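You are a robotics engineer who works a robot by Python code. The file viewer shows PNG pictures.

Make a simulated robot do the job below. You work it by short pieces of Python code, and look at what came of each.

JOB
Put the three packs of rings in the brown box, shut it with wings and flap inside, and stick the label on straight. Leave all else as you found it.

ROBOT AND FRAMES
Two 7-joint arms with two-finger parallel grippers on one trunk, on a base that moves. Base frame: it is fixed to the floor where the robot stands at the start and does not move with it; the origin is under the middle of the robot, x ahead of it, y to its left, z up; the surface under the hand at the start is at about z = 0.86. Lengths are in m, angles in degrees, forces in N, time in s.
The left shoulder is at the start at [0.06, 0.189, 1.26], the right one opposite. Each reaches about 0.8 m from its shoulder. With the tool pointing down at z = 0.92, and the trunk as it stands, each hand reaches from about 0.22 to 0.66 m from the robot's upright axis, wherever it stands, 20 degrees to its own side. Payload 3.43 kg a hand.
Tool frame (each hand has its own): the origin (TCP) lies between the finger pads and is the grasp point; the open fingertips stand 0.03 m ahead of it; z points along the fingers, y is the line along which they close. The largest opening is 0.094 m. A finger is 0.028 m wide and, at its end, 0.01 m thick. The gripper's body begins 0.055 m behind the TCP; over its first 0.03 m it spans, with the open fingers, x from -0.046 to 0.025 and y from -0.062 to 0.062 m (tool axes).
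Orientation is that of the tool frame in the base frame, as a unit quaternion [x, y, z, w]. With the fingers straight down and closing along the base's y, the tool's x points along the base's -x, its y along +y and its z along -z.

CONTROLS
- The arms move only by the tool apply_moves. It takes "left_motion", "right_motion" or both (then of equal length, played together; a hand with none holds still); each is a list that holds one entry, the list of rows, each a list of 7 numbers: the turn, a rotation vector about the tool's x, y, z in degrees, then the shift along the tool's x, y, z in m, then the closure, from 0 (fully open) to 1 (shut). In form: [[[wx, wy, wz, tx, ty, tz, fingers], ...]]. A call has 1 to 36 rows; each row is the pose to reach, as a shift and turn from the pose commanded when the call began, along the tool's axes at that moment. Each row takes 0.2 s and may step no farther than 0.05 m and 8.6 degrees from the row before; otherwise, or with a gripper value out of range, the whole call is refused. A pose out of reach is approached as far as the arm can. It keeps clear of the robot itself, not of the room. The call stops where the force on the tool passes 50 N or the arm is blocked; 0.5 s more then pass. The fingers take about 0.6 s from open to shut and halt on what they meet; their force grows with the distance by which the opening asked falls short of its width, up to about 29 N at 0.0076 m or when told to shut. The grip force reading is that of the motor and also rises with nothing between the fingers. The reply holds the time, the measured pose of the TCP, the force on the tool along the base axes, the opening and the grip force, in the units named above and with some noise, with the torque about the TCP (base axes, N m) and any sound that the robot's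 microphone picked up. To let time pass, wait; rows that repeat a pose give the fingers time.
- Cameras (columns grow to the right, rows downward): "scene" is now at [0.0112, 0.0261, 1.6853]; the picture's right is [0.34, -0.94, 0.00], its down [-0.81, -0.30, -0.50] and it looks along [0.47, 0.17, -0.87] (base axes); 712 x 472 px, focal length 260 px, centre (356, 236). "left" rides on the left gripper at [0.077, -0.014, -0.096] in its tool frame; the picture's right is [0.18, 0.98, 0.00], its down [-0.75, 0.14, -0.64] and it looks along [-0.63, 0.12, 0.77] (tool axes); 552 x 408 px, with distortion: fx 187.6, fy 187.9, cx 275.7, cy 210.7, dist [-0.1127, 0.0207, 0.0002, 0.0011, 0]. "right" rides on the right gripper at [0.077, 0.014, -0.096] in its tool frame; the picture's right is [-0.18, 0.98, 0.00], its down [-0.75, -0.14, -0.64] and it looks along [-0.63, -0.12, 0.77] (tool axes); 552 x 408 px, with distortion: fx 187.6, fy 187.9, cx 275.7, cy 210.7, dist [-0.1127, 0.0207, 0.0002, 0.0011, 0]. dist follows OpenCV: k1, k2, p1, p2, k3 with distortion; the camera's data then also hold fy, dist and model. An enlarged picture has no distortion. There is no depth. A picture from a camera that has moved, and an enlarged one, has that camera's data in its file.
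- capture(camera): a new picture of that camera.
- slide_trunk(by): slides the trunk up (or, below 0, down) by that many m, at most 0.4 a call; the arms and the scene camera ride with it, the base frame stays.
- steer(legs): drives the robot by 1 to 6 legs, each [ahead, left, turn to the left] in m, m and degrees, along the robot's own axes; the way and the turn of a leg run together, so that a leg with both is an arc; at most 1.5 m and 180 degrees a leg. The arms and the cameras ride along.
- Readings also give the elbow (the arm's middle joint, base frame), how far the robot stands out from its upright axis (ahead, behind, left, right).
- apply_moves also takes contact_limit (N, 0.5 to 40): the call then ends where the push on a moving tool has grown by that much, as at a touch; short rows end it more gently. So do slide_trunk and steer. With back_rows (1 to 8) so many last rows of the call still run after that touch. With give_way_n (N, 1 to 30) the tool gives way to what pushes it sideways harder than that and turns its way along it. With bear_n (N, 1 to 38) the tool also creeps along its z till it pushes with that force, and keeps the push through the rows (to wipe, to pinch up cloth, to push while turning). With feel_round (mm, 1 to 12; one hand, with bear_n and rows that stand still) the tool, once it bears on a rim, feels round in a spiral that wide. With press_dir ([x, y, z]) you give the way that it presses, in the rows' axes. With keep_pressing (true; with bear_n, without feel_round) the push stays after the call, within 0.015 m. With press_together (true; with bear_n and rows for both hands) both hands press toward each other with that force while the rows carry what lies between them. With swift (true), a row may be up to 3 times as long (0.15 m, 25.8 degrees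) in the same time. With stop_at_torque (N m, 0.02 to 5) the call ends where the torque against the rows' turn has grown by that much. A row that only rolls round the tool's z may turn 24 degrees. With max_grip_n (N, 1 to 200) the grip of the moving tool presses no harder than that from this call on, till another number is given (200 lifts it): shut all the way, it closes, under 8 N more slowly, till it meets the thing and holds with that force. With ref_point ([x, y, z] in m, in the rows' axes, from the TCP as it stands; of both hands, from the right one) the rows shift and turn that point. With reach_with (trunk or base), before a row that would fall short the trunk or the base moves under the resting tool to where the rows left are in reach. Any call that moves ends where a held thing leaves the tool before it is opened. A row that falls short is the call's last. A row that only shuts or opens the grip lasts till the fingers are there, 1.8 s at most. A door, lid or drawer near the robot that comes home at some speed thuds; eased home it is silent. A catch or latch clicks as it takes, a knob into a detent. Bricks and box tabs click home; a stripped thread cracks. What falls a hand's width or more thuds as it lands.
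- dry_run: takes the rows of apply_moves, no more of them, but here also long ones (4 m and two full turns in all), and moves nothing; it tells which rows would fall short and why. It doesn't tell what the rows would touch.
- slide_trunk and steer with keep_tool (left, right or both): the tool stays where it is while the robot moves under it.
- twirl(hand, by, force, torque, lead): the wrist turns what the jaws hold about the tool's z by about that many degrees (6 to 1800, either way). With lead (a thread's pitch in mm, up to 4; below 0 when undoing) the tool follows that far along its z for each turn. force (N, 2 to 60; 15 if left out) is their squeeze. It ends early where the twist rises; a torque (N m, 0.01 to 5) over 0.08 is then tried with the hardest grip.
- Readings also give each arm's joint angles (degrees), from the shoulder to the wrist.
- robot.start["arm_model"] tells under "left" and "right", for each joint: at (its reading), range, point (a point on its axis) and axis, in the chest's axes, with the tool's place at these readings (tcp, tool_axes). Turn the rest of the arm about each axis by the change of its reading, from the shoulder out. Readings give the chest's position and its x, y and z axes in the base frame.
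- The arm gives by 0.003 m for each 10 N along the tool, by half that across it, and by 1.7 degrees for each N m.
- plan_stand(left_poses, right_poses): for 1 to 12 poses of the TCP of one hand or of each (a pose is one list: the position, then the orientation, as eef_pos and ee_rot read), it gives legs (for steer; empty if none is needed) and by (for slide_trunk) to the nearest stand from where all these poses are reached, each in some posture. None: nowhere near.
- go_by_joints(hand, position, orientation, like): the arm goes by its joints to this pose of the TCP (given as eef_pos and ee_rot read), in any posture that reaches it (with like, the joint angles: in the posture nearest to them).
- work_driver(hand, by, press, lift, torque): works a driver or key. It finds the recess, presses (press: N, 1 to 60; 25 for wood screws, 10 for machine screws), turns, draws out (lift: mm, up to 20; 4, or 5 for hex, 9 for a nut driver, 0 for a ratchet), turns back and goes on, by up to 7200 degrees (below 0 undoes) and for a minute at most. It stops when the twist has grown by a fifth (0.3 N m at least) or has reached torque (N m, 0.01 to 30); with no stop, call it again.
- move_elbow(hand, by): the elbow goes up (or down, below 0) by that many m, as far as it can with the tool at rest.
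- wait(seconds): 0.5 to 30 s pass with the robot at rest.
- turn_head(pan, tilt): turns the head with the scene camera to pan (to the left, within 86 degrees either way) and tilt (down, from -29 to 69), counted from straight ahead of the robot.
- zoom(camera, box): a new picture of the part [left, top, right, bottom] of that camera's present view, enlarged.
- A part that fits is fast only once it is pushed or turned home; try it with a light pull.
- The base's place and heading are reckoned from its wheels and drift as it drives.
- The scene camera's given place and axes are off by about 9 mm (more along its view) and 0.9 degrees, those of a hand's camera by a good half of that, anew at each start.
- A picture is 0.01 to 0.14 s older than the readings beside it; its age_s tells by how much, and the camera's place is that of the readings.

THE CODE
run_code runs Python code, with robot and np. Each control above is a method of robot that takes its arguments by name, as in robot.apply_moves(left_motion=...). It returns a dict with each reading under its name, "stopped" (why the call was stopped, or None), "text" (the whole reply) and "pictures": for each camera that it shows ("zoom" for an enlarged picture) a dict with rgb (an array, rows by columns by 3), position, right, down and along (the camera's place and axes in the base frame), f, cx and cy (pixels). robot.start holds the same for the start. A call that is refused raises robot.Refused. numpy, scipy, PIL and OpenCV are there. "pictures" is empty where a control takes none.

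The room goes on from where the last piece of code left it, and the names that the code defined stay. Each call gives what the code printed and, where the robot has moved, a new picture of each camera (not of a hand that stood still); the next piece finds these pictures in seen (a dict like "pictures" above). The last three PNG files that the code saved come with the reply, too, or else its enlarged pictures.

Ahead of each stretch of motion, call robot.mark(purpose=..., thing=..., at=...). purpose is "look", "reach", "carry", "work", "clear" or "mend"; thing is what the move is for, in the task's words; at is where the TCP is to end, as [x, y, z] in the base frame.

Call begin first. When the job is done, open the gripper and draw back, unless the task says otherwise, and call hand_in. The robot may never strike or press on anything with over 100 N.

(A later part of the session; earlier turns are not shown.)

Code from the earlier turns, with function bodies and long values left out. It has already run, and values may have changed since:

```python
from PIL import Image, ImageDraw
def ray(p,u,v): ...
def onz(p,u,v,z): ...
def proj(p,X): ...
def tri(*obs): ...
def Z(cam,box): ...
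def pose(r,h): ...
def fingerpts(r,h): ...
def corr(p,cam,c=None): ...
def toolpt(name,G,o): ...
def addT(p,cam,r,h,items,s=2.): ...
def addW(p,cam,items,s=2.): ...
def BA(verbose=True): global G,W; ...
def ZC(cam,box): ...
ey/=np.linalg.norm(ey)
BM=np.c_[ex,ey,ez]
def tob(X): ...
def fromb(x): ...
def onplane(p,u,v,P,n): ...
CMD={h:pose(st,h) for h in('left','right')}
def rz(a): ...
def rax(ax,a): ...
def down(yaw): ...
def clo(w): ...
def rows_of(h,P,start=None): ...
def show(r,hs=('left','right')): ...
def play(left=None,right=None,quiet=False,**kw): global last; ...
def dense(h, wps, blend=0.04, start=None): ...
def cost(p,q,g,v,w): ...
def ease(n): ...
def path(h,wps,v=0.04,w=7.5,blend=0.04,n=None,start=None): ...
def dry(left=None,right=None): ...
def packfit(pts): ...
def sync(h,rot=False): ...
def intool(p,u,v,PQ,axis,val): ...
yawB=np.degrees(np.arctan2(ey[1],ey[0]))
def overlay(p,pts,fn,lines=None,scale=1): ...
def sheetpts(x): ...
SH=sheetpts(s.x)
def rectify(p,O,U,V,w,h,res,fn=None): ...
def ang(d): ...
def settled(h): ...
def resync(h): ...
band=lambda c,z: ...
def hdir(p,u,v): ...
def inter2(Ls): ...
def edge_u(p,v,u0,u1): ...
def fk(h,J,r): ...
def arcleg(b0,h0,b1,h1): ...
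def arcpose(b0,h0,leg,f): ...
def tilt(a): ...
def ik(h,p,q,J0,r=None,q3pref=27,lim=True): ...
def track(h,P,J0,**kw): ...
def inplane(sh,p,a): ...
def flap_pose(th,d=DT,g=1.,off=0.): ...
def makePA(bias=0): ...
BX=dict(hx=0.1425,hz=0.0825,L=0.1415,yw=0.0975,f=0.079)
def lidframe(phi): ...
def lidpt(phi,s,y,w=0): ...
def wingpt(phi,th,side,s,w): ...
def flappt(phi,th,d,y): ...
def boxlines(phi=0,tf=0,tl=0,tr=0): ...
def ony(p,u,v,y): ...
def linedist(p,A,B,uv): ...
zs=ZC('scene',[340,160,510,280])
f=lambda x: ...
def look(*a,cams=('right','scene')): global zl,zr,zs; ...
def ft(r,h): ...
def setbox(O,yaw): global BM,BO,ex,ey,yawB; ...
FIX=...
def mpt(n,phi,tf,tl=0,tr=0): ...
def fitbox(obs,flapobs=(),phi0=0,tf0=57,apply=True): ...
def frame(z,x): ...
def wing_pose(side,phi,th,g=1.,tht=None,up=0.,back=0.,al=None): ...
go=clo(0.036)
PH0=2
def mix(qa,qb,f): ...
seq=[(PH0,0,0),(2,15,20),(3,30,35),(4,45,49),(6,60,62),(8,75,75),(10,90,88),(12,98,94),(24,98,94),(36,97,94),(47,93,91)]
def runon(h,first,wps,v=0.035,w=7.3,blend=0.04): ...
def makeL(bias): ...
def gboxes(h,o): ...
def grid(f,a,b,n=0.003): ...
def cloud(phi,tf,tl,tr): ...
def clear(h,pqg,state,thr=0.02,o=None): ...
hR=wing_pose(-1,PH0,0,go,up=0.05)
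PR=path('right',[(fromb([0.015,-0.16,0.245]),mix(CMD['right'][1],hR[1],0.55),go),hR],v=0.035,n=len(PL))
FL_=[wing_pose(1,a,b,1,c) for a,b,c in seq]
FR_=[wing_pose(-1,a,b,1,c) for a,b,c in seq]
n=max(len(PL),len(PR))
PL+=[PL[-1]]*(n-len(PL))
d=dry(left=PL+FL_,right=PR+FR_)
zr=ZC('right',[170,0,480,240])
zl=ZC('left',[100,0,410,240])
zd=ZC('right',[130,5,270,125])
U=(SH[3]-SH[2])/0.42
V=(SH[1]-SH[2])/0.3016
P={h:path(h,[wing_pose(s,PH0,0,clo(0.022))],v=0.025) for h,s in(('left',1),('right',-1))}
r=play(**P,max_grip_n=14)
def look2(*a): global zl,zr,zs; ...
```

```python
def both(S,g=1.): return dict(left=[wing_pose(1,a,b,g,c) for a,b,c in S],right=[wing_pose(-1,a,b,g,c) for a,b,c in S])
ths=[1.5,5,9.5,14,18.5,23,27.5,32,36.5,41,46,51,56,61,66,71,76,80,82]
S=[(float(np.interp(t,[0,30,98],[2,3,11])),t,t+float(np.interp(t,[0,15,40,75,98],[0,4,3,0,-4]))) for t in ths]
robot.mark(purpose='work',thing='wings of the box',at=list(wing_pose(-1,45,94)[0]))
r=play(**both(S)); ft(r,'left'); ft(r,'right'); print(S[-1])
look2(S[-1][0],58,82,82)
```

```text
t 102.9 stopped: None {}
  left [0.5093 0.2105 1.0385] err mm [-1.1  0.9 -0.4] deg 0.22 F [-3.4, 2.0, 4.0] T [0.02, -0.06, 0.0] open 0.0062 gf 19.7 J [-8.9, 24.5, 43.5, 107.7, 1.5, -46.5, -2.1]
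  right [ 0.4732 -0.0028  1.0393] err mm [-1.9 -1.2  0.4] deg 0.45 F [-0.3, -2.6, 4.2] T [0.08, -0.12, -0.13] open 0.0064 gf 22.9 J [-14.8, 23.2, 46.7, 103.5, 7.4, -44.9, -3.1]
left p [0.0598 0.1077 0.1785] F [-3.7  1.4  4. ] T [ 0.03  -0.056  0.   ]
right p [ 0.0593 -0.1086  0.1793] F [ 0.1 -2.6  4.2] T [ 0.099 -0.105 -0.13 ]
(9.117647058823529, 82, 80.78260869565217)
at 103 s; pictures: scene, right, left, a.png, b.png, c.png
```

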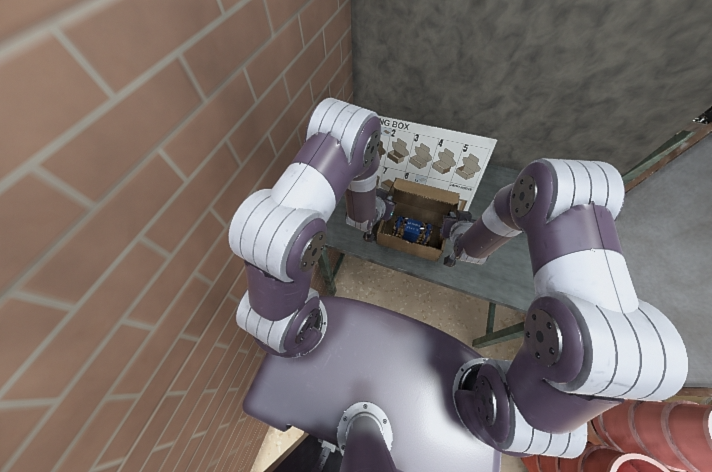

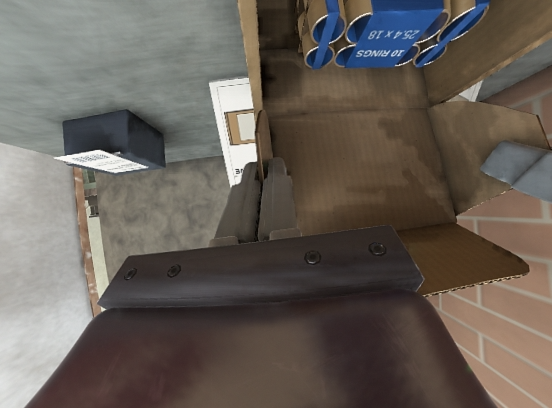

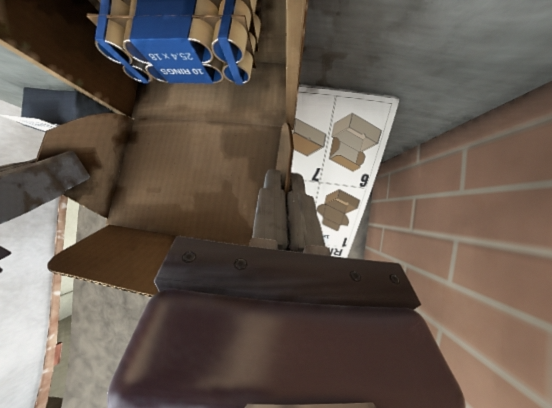

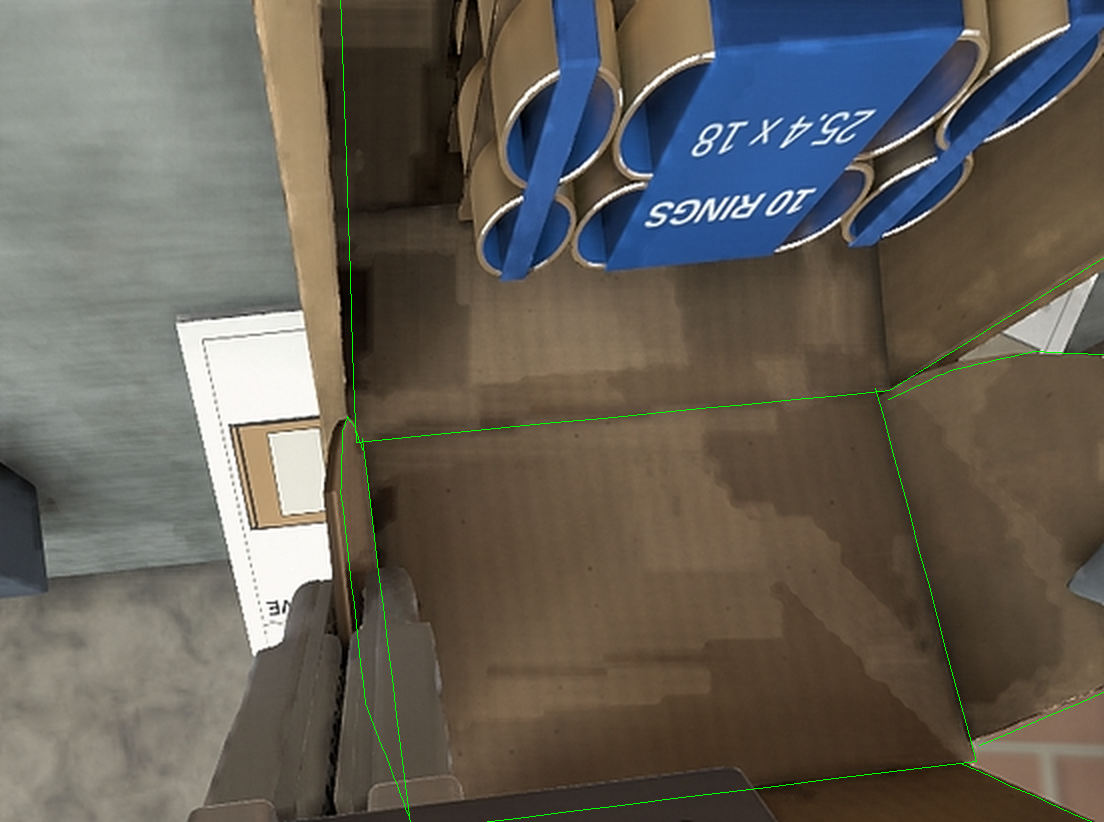

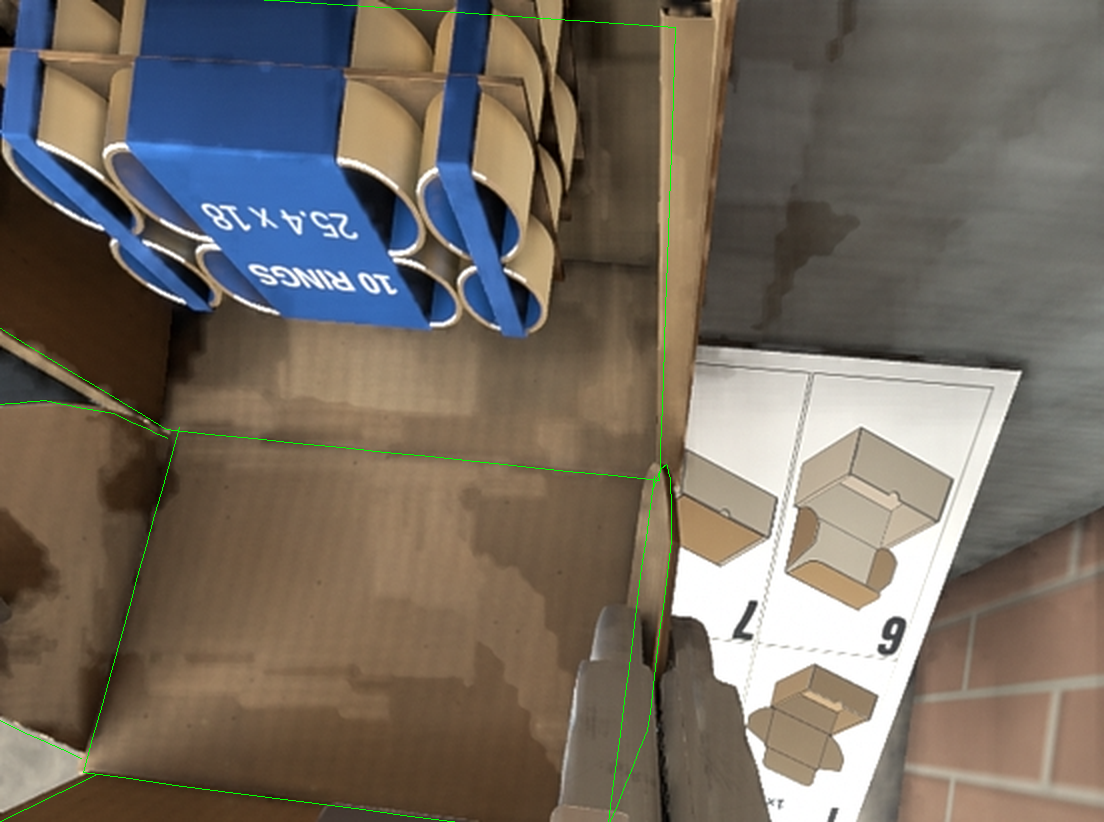

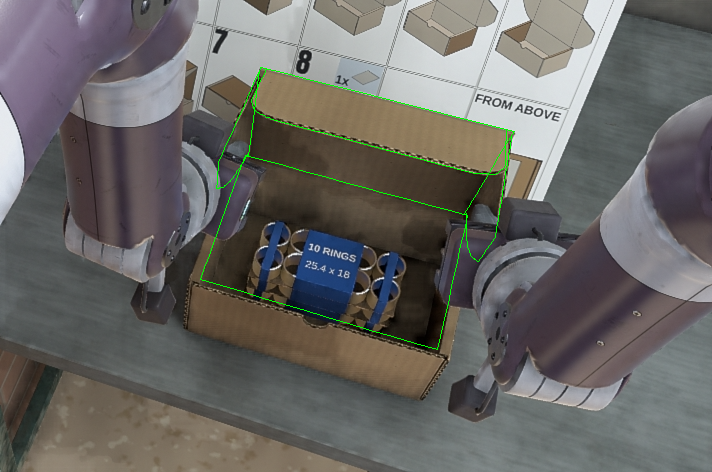

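```python
setbox(fromb([0,-0.0007,0]),yawB-90); BX['hz']=0.0830
S=[(9.6,85,83.2),(10.6,89,86.5),(12.3,93,89.8),(14.8,96,92.3),(18,98,94),(21.5,98.5,94),(25,98.5,94),(28.5,98,94),(32,97.5,93.5),(35.5,97,93),(39,96,92.5),(42,95,92),(44,94,91.5),(45,93.5,91)]
d=dry(**both(S))
if d['text'].startswith('every'):
    r=play(**both(S),contact_limit=15); ft(r,'left'); ft(r,'right')
    look2(45,58,93.5,93.5)
```

```text
every row is in reach
t 107.1 stopped: None {}
  left [0.4652 0.2045 0.9726] err mm [-2.2  1.8  0.4] deg 0.36 F [0.0, 2.2, 0.1] T [-0.1, 0.01, 0.04] open 0.0062 gf 19.4 J [-23.5, 55.2, 61.8, 80.9, 25.2, -103.1, 8.3]
  right [0.4359 0.0184 0.9722] err mm [-0.6  0.8 -0. ] deg 0.37 F [0.7, -2.2, 4.8] T [0.08, -0.1, 0.01] open 0.0064 gf 22.5 J [-29.8, 54.4, 62.8, 77.0, 30.4, -99.6, 8.0]
left p [0.0173 0.0953 0.1126] F [-0.4  2.2  0.1] T [-0.1   -0.007  0.04 ]
right p [ 0.0191 -0.0931  0.1122] F [ 1.1 -2.1  4.8] T [ 0.095 -0.085  0.01 ]
at 107 s; pictures: scene, right, left, a.png, b.png, c.png
```

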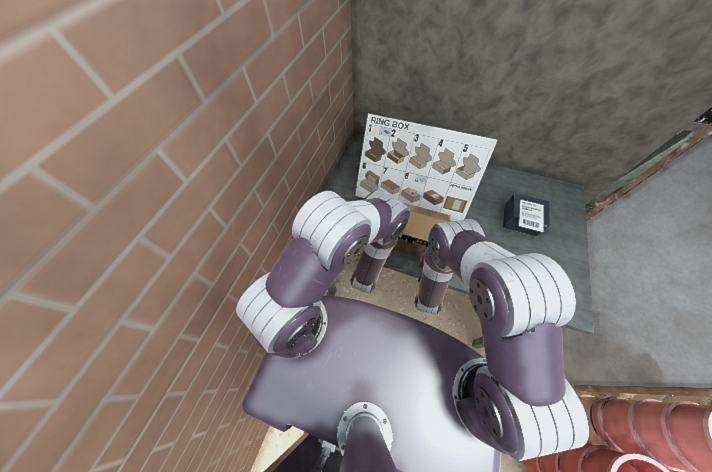

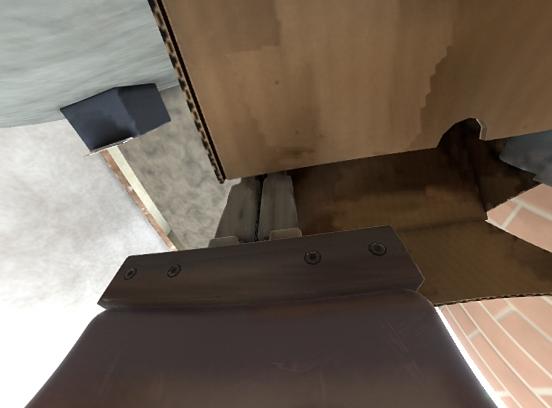

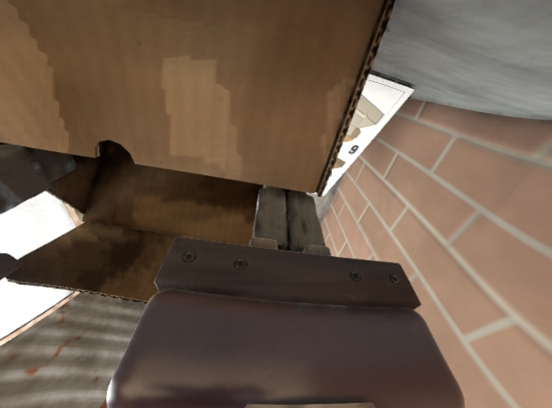

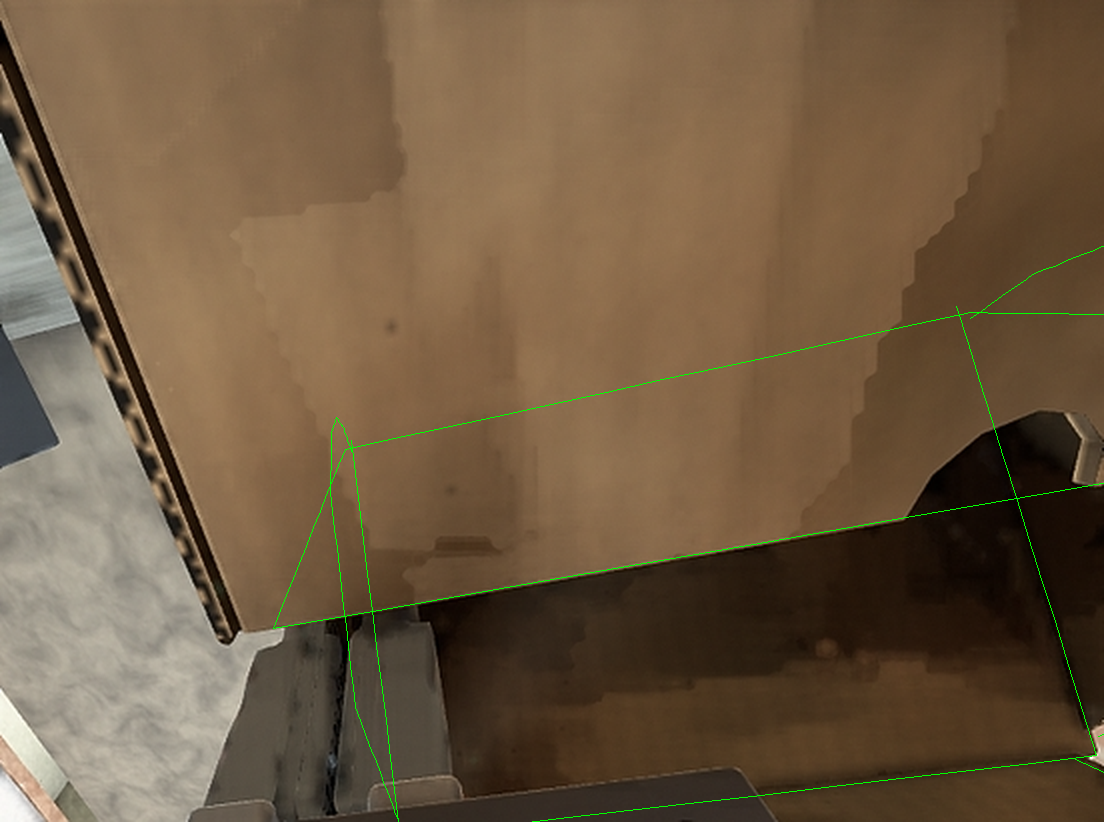

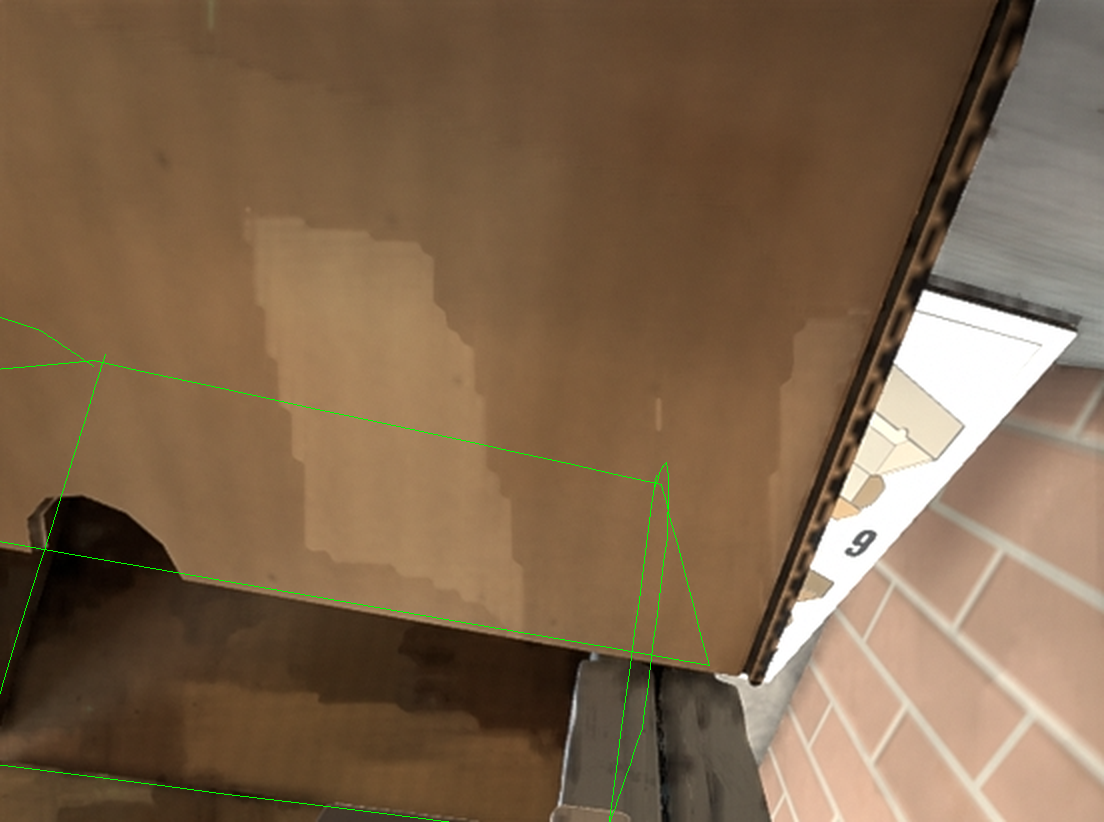

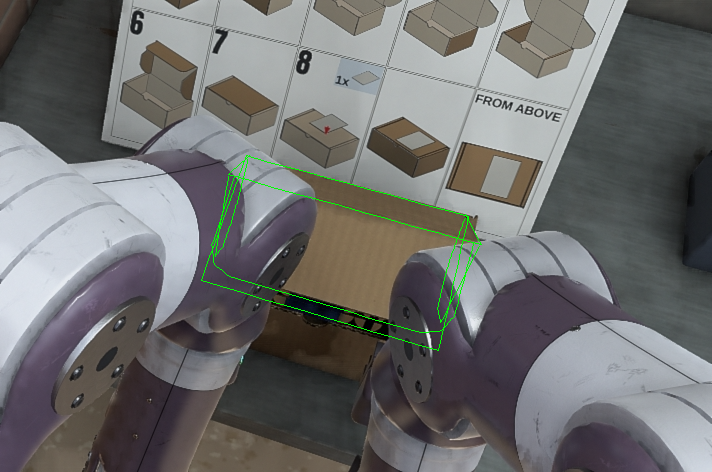

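```python
def touch(q,Pc,n,gap=0.,o=0.,ycen=False):
    nw=BM@np.array(n,float); C=np.array([[sx*.0140,sy*(o/2+.009),.0297] for sx in(1,-1) for sy in(1,-1)])
    h=q.apply(C)@nw; c=C[h<h.min()+1e-5].mean(0)
    return (fromb(Pc)+nw*(0.0018+gap)-q.apply(c),q,clo(o))
CMD['left']=(settled('left')[0],CMD['left'][1])
aL=np.radians(36); qLid=frame([0,-np.sin(aL),-np.cos(aL)],[0,np.cos(aL),-np.sin(aL)])
SL,YL=0.112,0.060
def lid_touch(phi,gap=0.): return touch(qLid,lidpt(phi,SL,YL),-lidframe(min(phi,89))[2],gap)
pL,qL=CMD['left']; g2=clo(0.018)
PL=[(pL,qL,g2)]
PL+=path('left',[(pL+BM@[-0.052,0.003,0.004],qL,g2),(fromb([-0.035,0.15,0.135]),mix(qL,qLid,0.25),g2),(fromb([0.025,0.16,0.215]),mix(qL,qLid,0.72),1),(lid_touch(45,0.035)[0]+ey*0.01,qLid,1),lid_touch(45,0.007)],v=0.03,blend=0.015,start=PL[-1])
print(len(PL))
for Q in PL: print(tob(Q[0]),clear('left',Q,(45,58,89,93)))
d=dry(left=PL+[lid_touch(a) for a in (45,55,65,75,85,90)])
```

```text
19
[0.0175 0.0946 0.1119] {'walls': (10.3, 'tipp'), 'table': (14.4, 'cam'), 'flap': (4.1, 'bump'), 'wL': (4.8, 'tipp')}
[0.0055 0.0953 0.1128] {'walls': (11.2, 'tipp'), 'table': (19.3, 'cam'), 'flap': (14.3, 'bump'), 'wL': (5.6, 'tipp')}
[-0.0179  0.0967  0.1146] {'walls': (13.1, 'tipp'), 'wL': (7.8, 'tipp')}
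[-0.0339  0.1061  0.1189] {'walls': (17.5, 'tipm'), 'wL': (19.7, 'tipm')}
[-0.0347  0.1207  0.1243] {}
[-0.0349  0.1359  0.1298] {}
[-0.0324  0.1474  0.1373] {}
[-0.0251  0.1516  0.1482] {}
[-0.0158  0.1532  0.1606] {}
[-0.0065  0.1547  0.173 ] {}
[0.0025 0.1562 0.185 ] {}
[0.0118 0.1578 0.1974] {}
[0.0212 0.1583 0.2089] {}
[0.0358 0.1478 0.2158] {}
[0.0552 0.126  0.2172] {'lid': (16.0, 'tipm'), 'flap': (19.4, 'tipm'), 'wL': (16.6, 'tipm')}
[0.0746 0.1042 0.2186] {'lid': (19.4, 'tipm'), 'wL': (19.6, 'tipm')}
[0.093  0.0827 0.2196] {}
[0.0875 0.0701 0.2085] {'lid': (19.2, 'tipm')}
[0.0797 0.0661 0.2007] {'lid': (8.2, 'tipm')}
every row is in reach
at 107 s; pictures: scene
```

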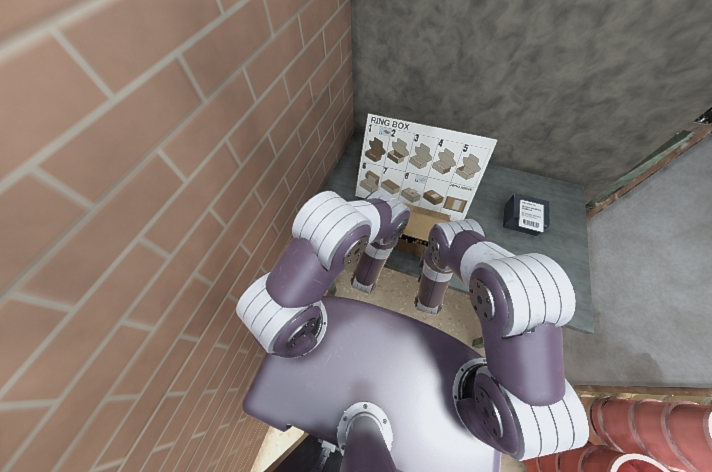

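```python
pL2=pL+ey*0.004; g2=clo(0.022)
robot.mark(purpose='clear',thing='left wing of the box',at=list(pL+BM@[-0.052,0.006,0.004]))
r=play(left=[(pL2,qL,g2)],max_grip_n=200); ft(r,'left'); ft(r,'right')
zl=ZC('left',[220,150,380,270]); zr=ZC('right',[420,100,552,260])
im=np.array(zl['rgb'],float); Image.fromarray((255*(im/255)**0.55).astype(np.uint8)).save('a.png')
im=np.array(zr['rgb'],float); zr['rgb']=(255*(im/255)**0.55); overlay(zr,[],'b.png',boxlines(45,58,89,93))
```

```text
t 108.0 stopped: None {}
  left [0.4672 0.2073 0.972 ] err mm [ 1.2 -0.5  0.1] deg 0.35 F [-0.5, -0.2, -0.3] T [0.0, 0.01, 0.03] open 0.0222 gf 0.0 J [-22.6, 55.0, 61.9, 81.1, 24.3, -103.4, 8.2]
left p [0.0188 0.0984 0.112 ] F [-0.5 -0.3 -0.3] T [-0.002  0.01   0.03 ]
right p [ 0.0197 -0.0939  0.1108] F [ 0.4 -0.8  2.4] T [ 0.097 -0.095  0.01 ]
at 108 s; pictures: scene, left, a.png, b.png
```

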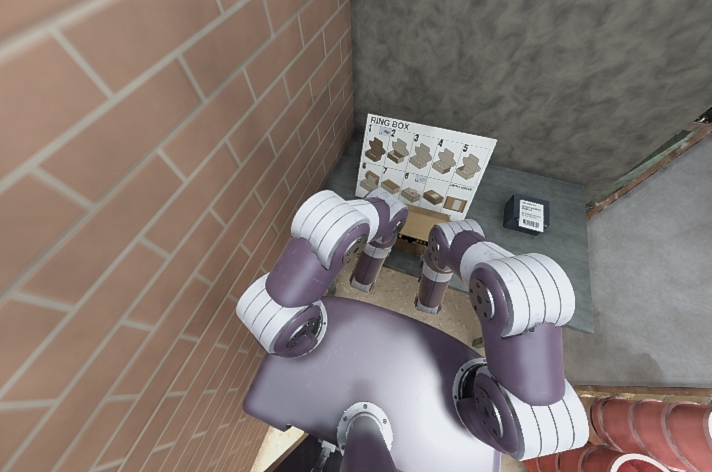

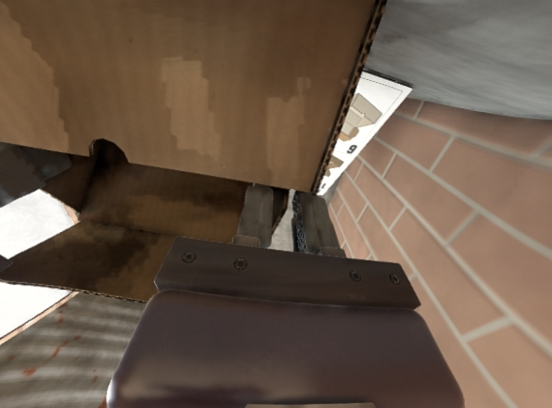

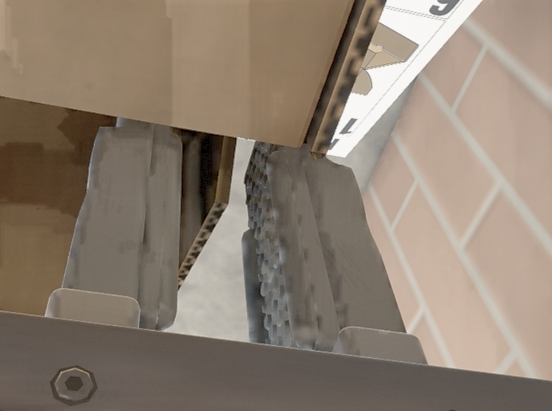

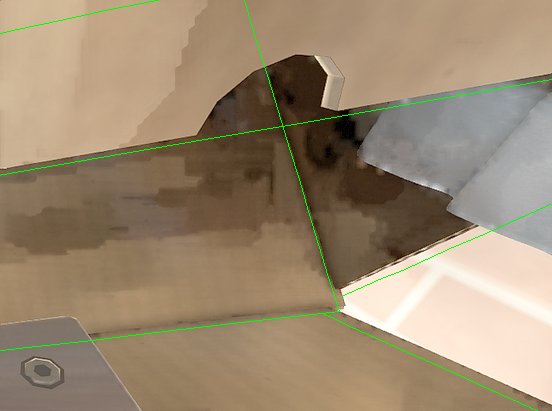

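```python
PL=path('left',[(pL2+BM@[-0.052,0.001,0.004],qL,g2),(fromb([-0.035,0.15,0.135]),mix(qL,qLid,0.25),g2),(fromb([0.025,0.16,0.22]),mix(qL,qLid,0.72),1),(lid_touch(45,0.035)[0]+ey*0.01,qLid,1),lid_touch(45,0.007)],v=0.03,blend=0.015)
robot.mark(purpose='reach',thing='lid of the box',at=list(lid_touch(45)[0]))
r=play(left=PL)
CMD['left']=(settled('left')[0],CMD['left'][1]); print(tob(CMD['left'][0]),tob(lid_touch(45,0.007)[0]))
zl=ZC('left',[100,0,450,270]); zs=ZC('scene',[335,160,505,280]); overlay(zl,[],'a.png',boxlines(45,58,89,93),2); overlay(zs,[],'b.png',boxlines(45,58,89,93))
```

```text
t 112.1 stopped: None {}
  left [0.522  0.1658 1.06  ] err mm [ 0.   0.3 -0.7] deg 0.22 F [0.2, -1.0, 1.2] T [0.04, -0.01, -0.04] open 0.0 gf 23.1 J [1.7, 43.8, 18.7, 81.1, -129.8, -50.1, 50.8]
[0.0795 0.0659 0.2028] [0.0797 0.0661 0.2007]
at 112 s; pictures: scene, right, left, a.png, b.png
```

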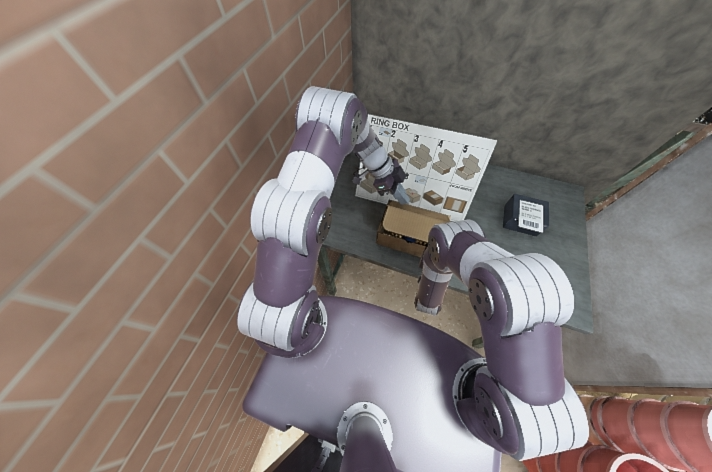

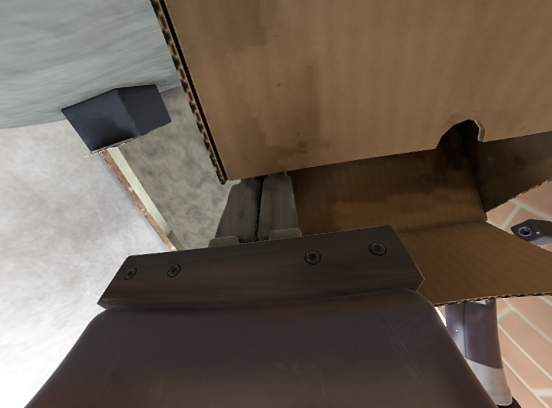

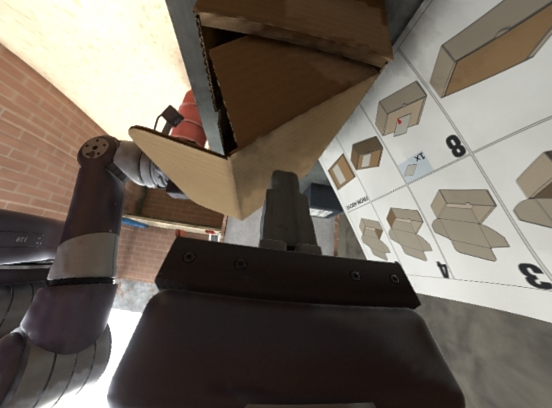

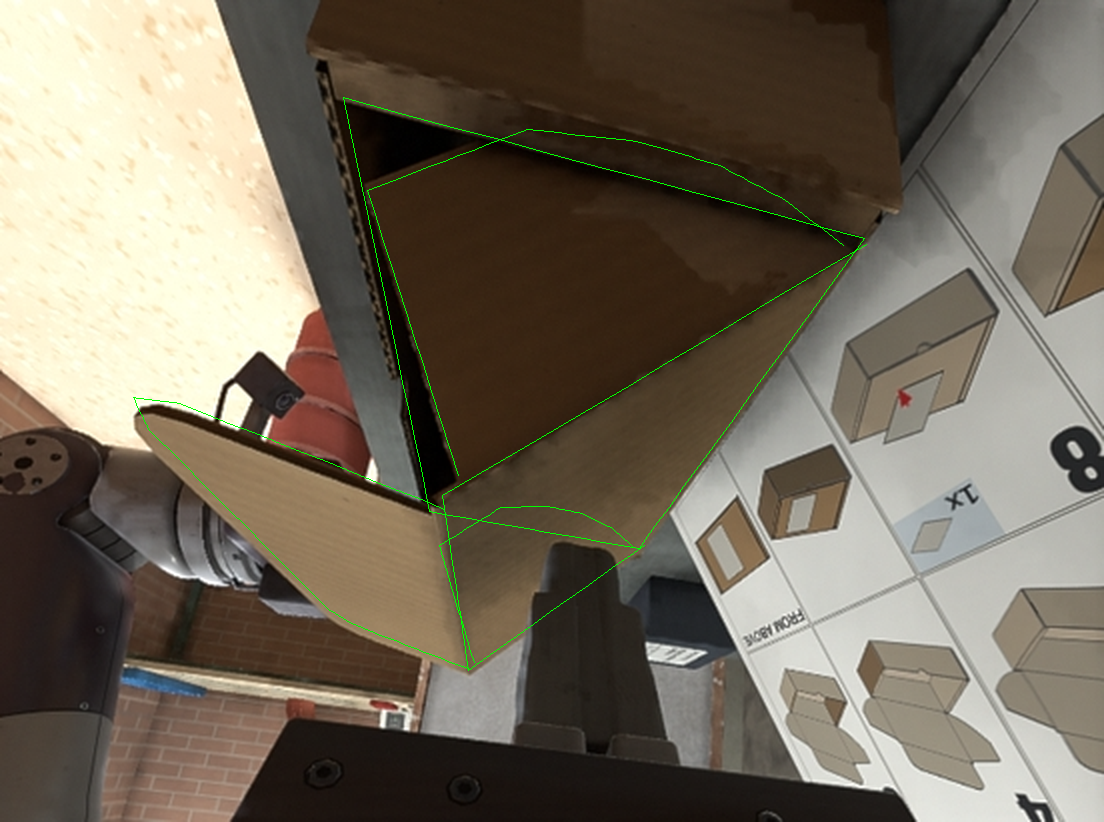

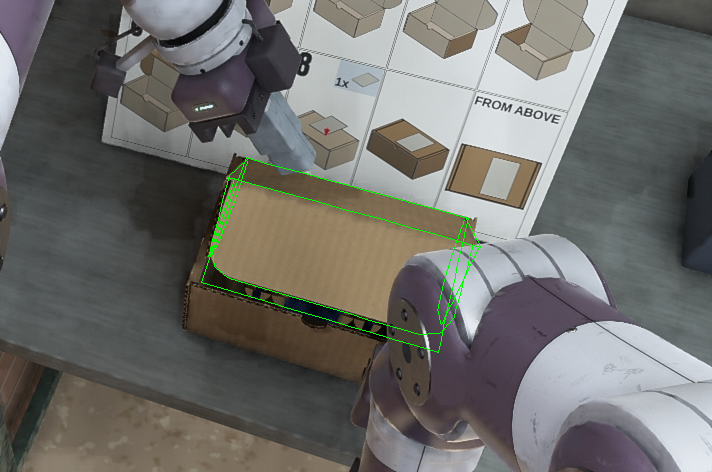

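```python
robot.mark(purpose='work',thing='lid of the box',at=list(lid_touch(45)[0]))
r=play(left=[lid_touch(45,g) for g in (0.004,0.0015,0.0)],contact_limit=3); ft(r,'left'); ft(r,'right')
print('gap',clear('left',(*pose(r,'left'),1),(45,58,89,93)))
pR,qR=pose(r,'right')[0],CMD['right'][1]; CMD['right']=(pR,qR); pR2=pR-ey*0.003
DF,YR=0.052,-0.025
def flap_touch(phi,th,gap=0.,o=0.03,d=None):
    psi=phi+th; tau=np.interp(psi,[100,130,162,176],[48,58,78,89]); t=np.radians(tau); ps=np.radians(psi)
    return touch(frame([np.sin(t),0,-np.cos(t)],[-np.cos(t),0,-np.sin(t)]),flappt(phi,th,d or DF,YR),[np.cos(ps),0,np.sin(ps)],gap,o)
qF=flap_touch(45,57)[1]
PR=[(pR2,qR,g2)]
PR+=path('right',[(pR2+BM@[-0.052,-0.001,0.004],qR,g2),(fromb([-0.04,-0.148,0.14]),mix(qR,qF,0.3),g2),(fromb([-0.036,-0.14,0.228]),mix(qR,qF,0.8),clo(.03)),flap_touch(45,57,0.022),flap_touch(45,57,0.006)],v=0.032,blend=0.02,start=PR[-1])
for Q in PR: print(tob(Q[0]),clear('right',Q,(45,57,90,90)))
SF=[(45,57),(45,63),(45,70),(45.5,77),(46,84),(47,91),(48,98),(49,104),(50,109),(50.5,111.5)]
SG=[(53,111.5),(56,111.5),(59,111),(62,109),(64,107)]
d=dry(right=PR+[flap_touch(*s) for s in SF+SG])
```

```text
t 112.9 stopped: None {}
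  left [0.5182 0.1663 1.0517] err mm [ 1.1  0.  -4. ] deg 0.31 F [2.4, 0.9, 0.8] T [0.01, -0.09, -0.02] open 0.0 gf 23.3 J [1.7, 43.8, 19.6, 81.6, -128.8, -49.2, 49.3]
left p [0.0759 0.0663 0.1917] F [2.2 1.3 0.8] T [ 0.025 -0.087 -0.02 ]
right p [ 0.0192 -0.0937  0.1107] F [-2.  -2.   1.4] T [ 0.028 -0.046  0.02 ]
gap {'lid': (0.4, 'tipm'), 'flap': (17.4, 'finm')}
[ 0.0192 -0.0967  0.1107] {'walls': (9.2, 'tipm'), 'table': (13.3, 'cam'), 'flap': (6.1, 'bump'), 'wR': (10.1, 'tipm')}
[ 0.0072 -0.0969  0.1116] {'walls': (10.1, 'tipm'), 'table': (17.3, 'cam'), 'flap': (13.2, 'bump'), 'wR': (10.5, 'tipm')}
[-0.0168 -0.0976  0.1136] {'walls': (12.0, 'tipm'), 'wR': (10.7, 'tipp')}
[-0.0352 -0.1146  0.1232] {}
[-0.0388 -0.14    0.1383] {}
[-0.0388 -0.1457  0.1655] {}
[-0.0375 -0.143   0.1954] {}
[-0.0359 -0.1364  0.222 ] {}
[-0.0331 -0.1084  0.2274] {}
[-0.0303 -0.0785  0.2269] {}
[-0.0276 -0.0486  0.2263] {}
[-0.0246 -0.0263  0.2215] {'flap': (19.0, 'tipm')}
[-0.0221 -0.025   0.2102] {'flap': (7.5, 'tipm')}
every row is in reach
at 113 s; pictures: scene, left
```

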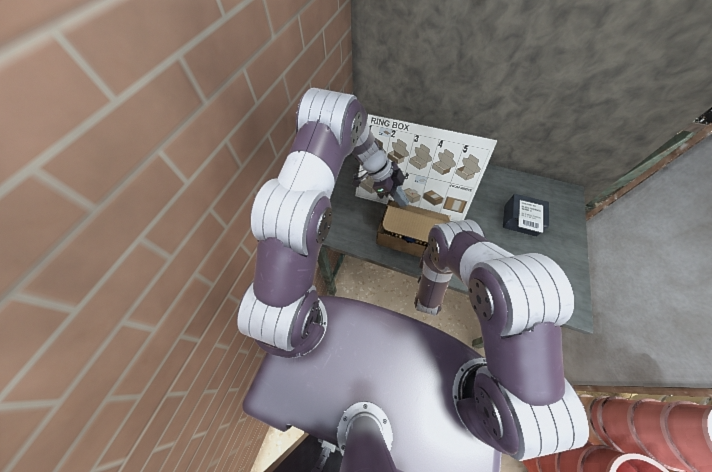

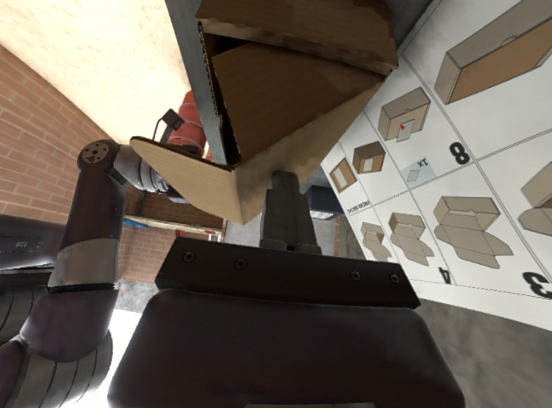

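```python
robot.mark(purpose='clear',thing='right wing of the box',at=list(PR[2][0]))
r=play(right=PR[:1],max_grip_n=200,quiet=True); ft(r,'left'); ft(r,'right')
robot.mark(purpose='reach',thing='flap of the box',at=list(flap_touch(45,57)[0]))
r=play(right=PR[1:]); ft(r,'left'); ft(r,'right')
def look3(*a):
    global zr,zl,zs
    zr=ZC('right',[100,0,500,270]); zl=ZC('left',[100,0,450,270]); zs=ZC('scene',[335,160,505,280])
    zl['rgb']=255*(np.array(zl['rgb'])/255)**0.7
    overlay(zr,[],'a.png',boxlines(*a),2); overlay(zl,[],'b.png',boxlines(*a),2); overlay(zs,[],'c.png',boxlines(*a))
look3(45,57,90,90)
print([tob(settled('right')[0]) for i in range(3)],[tob(settled('left')[0]) for i in range(3)])
```

```text
left p [0.0757 0.0662 0.1916] F [ 1.  -0.1  0.3] T [ 0.005 -0.03   0.02 ]
right p [ 0.0192 -0.0969  0.1109] F [ 0.7 -0.5  0. ] T [-0.018 -0.013  0.02 ]
t 116.5 stopped: None {}
  right [0.4065 0.094  1.0689] err mm [-0.   1.6 -1.3] deg 0.35 F [0.0, 0.4, 0.4] T [0.0, 0.0, 0.03] open 0.0303 gf 0.1 J [-41.8, 20.2, 37.5, 116.9, 44.7, -44.9, -5.4]
left p [0.0746 0.065  0.1928] F [ 0.8 -0.6  1.2] T [-0.056 -0.03   0.02 ]
right p [-0.0224 -0.0234  0.2089] F [-0.1  0.4  0.4] T [0.   0.   0.03]
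[array([-0.0216, -0.0239,  0.2099]), array([-0.0216, -0.0239,  0.2099]), array([-0.0216, -0.0239,  0.2099])] [array([0.0744, 0.0658, 0.1942]), array([0.0744, 0.0658, 0.1942]), array([0.0744, 0.0658, 0.1942])]
at 116 s; pictures: scene, right, a.png, b.png, c.png
```

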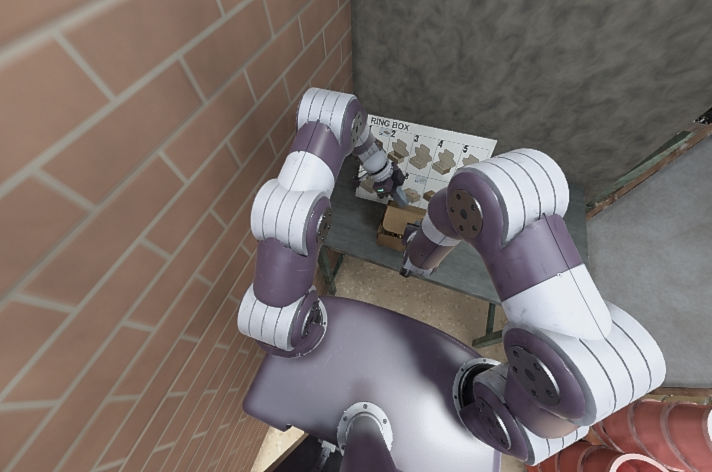

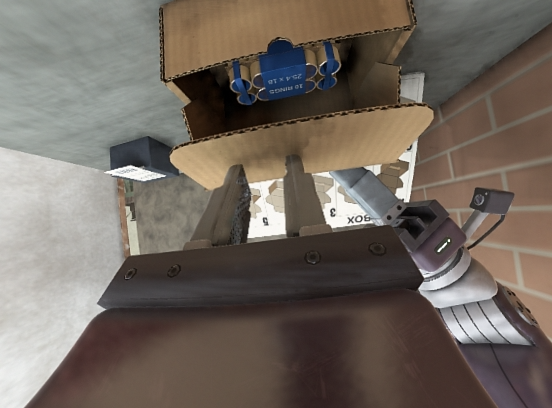

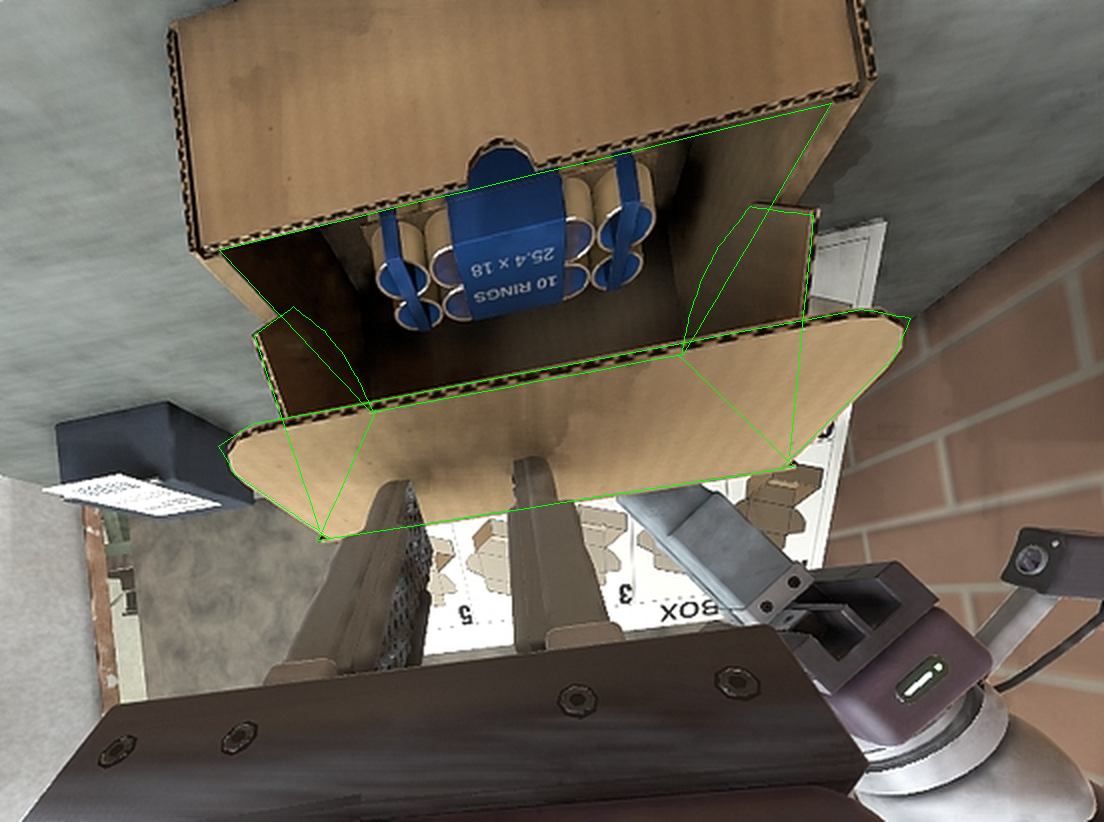

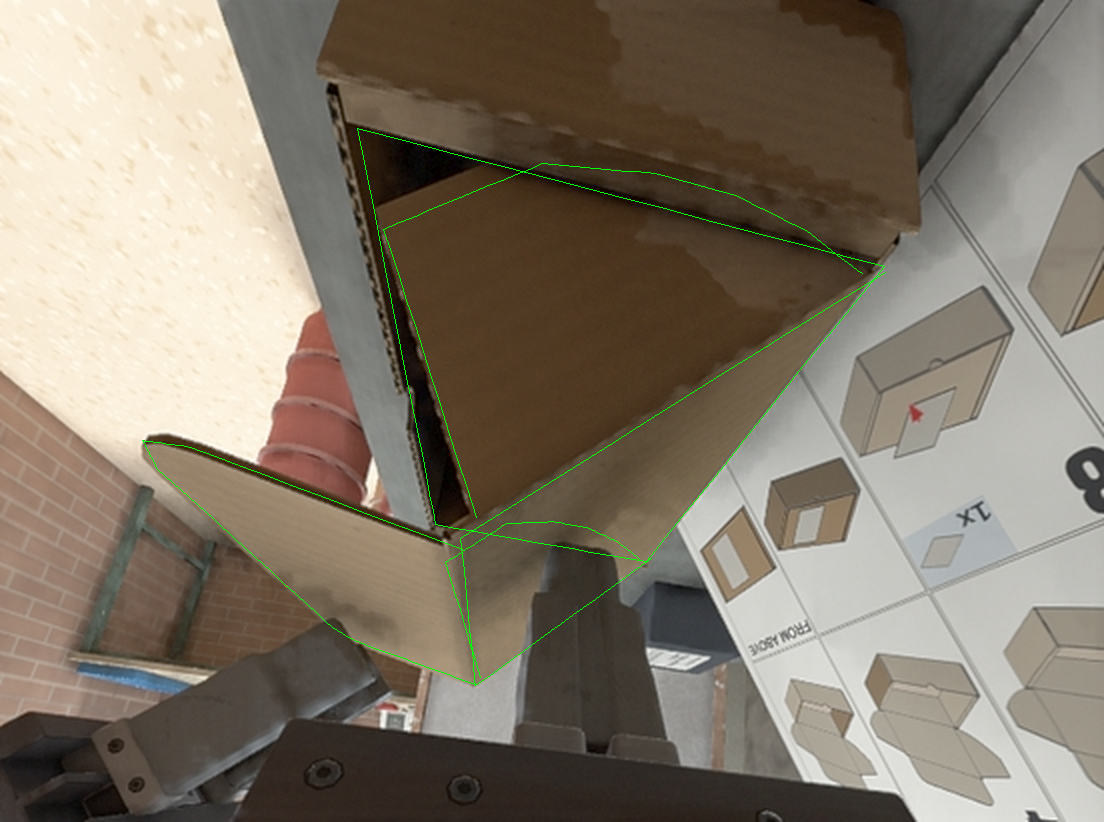

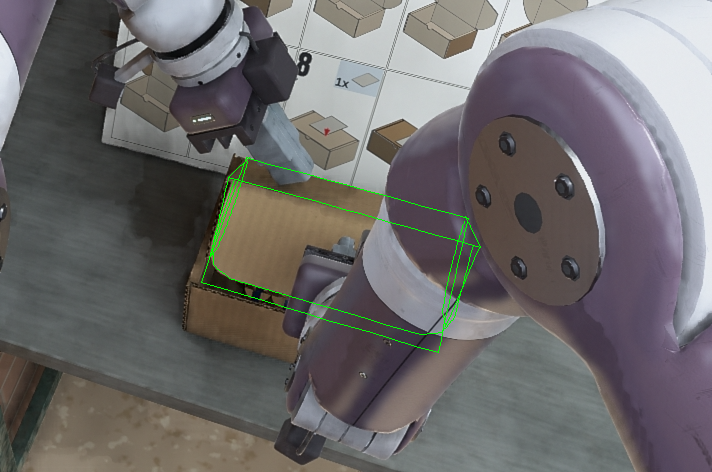

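```python
CMD['left']=lid_touch(45.7)[:2]
SF=[(45.7,58),(45.7,63),(45.7,70),(46,77),(46.5,84),(47.2,91),(48.2,98),(49.3,104),(50.4,109),(51,111.5)]
robot.mark(purpose='work',thing='flap of the box',at=list(flap_touch(63,108)[0]))
r=play(left=[lid_touch(a) for a,b in SF],right=[flap_touch(*s) for s in SF]); ft(r,'left'); ft(r,'right')
look3(51,111.5,90,90); print(flappt(51,111.5,0.078,0),flappt(57,111.5,0.078,0))
```

```text
t 119.0 stopped: None {}
  left [0.5108 0.1698 1.0466] err mm [ 1.6  2.2 -0.5] deg 0.31 F [1.2, -0.2, 2.6] T [-0.03, 0.01, 0.01] open 0.0 gf 23.1 J [1.8, 43.3, 20.7, 82.8, -127.6, -48.1, 47.2]
  right [0.4178 0.0902 1.0041] err mm [-0.5 -0.2  1.2] deg 0.43 F [-3.2, 0.8, 1.5] T [-0.02, 0.01, 0.01] open 0.0304 gf 0.6 J [-46.5, 46.1, 52.9, 93.6, 44.6, -87.4, 9.0]
left p [0.068  0.0686 0.1866] F [1.2 0.  2.6] T [-0.031  0.005  0.01 ]
right p [-0.0106 -0.0253  0.1441] F [-3.3  0.3  1.5] T [-0.021  0.007  0.01 ]
[0.01   0.     0.0978] [0.0092 0.     0.0838]
at 119 s; pictures: scene, right, left, a.png, b.png, c.png
```

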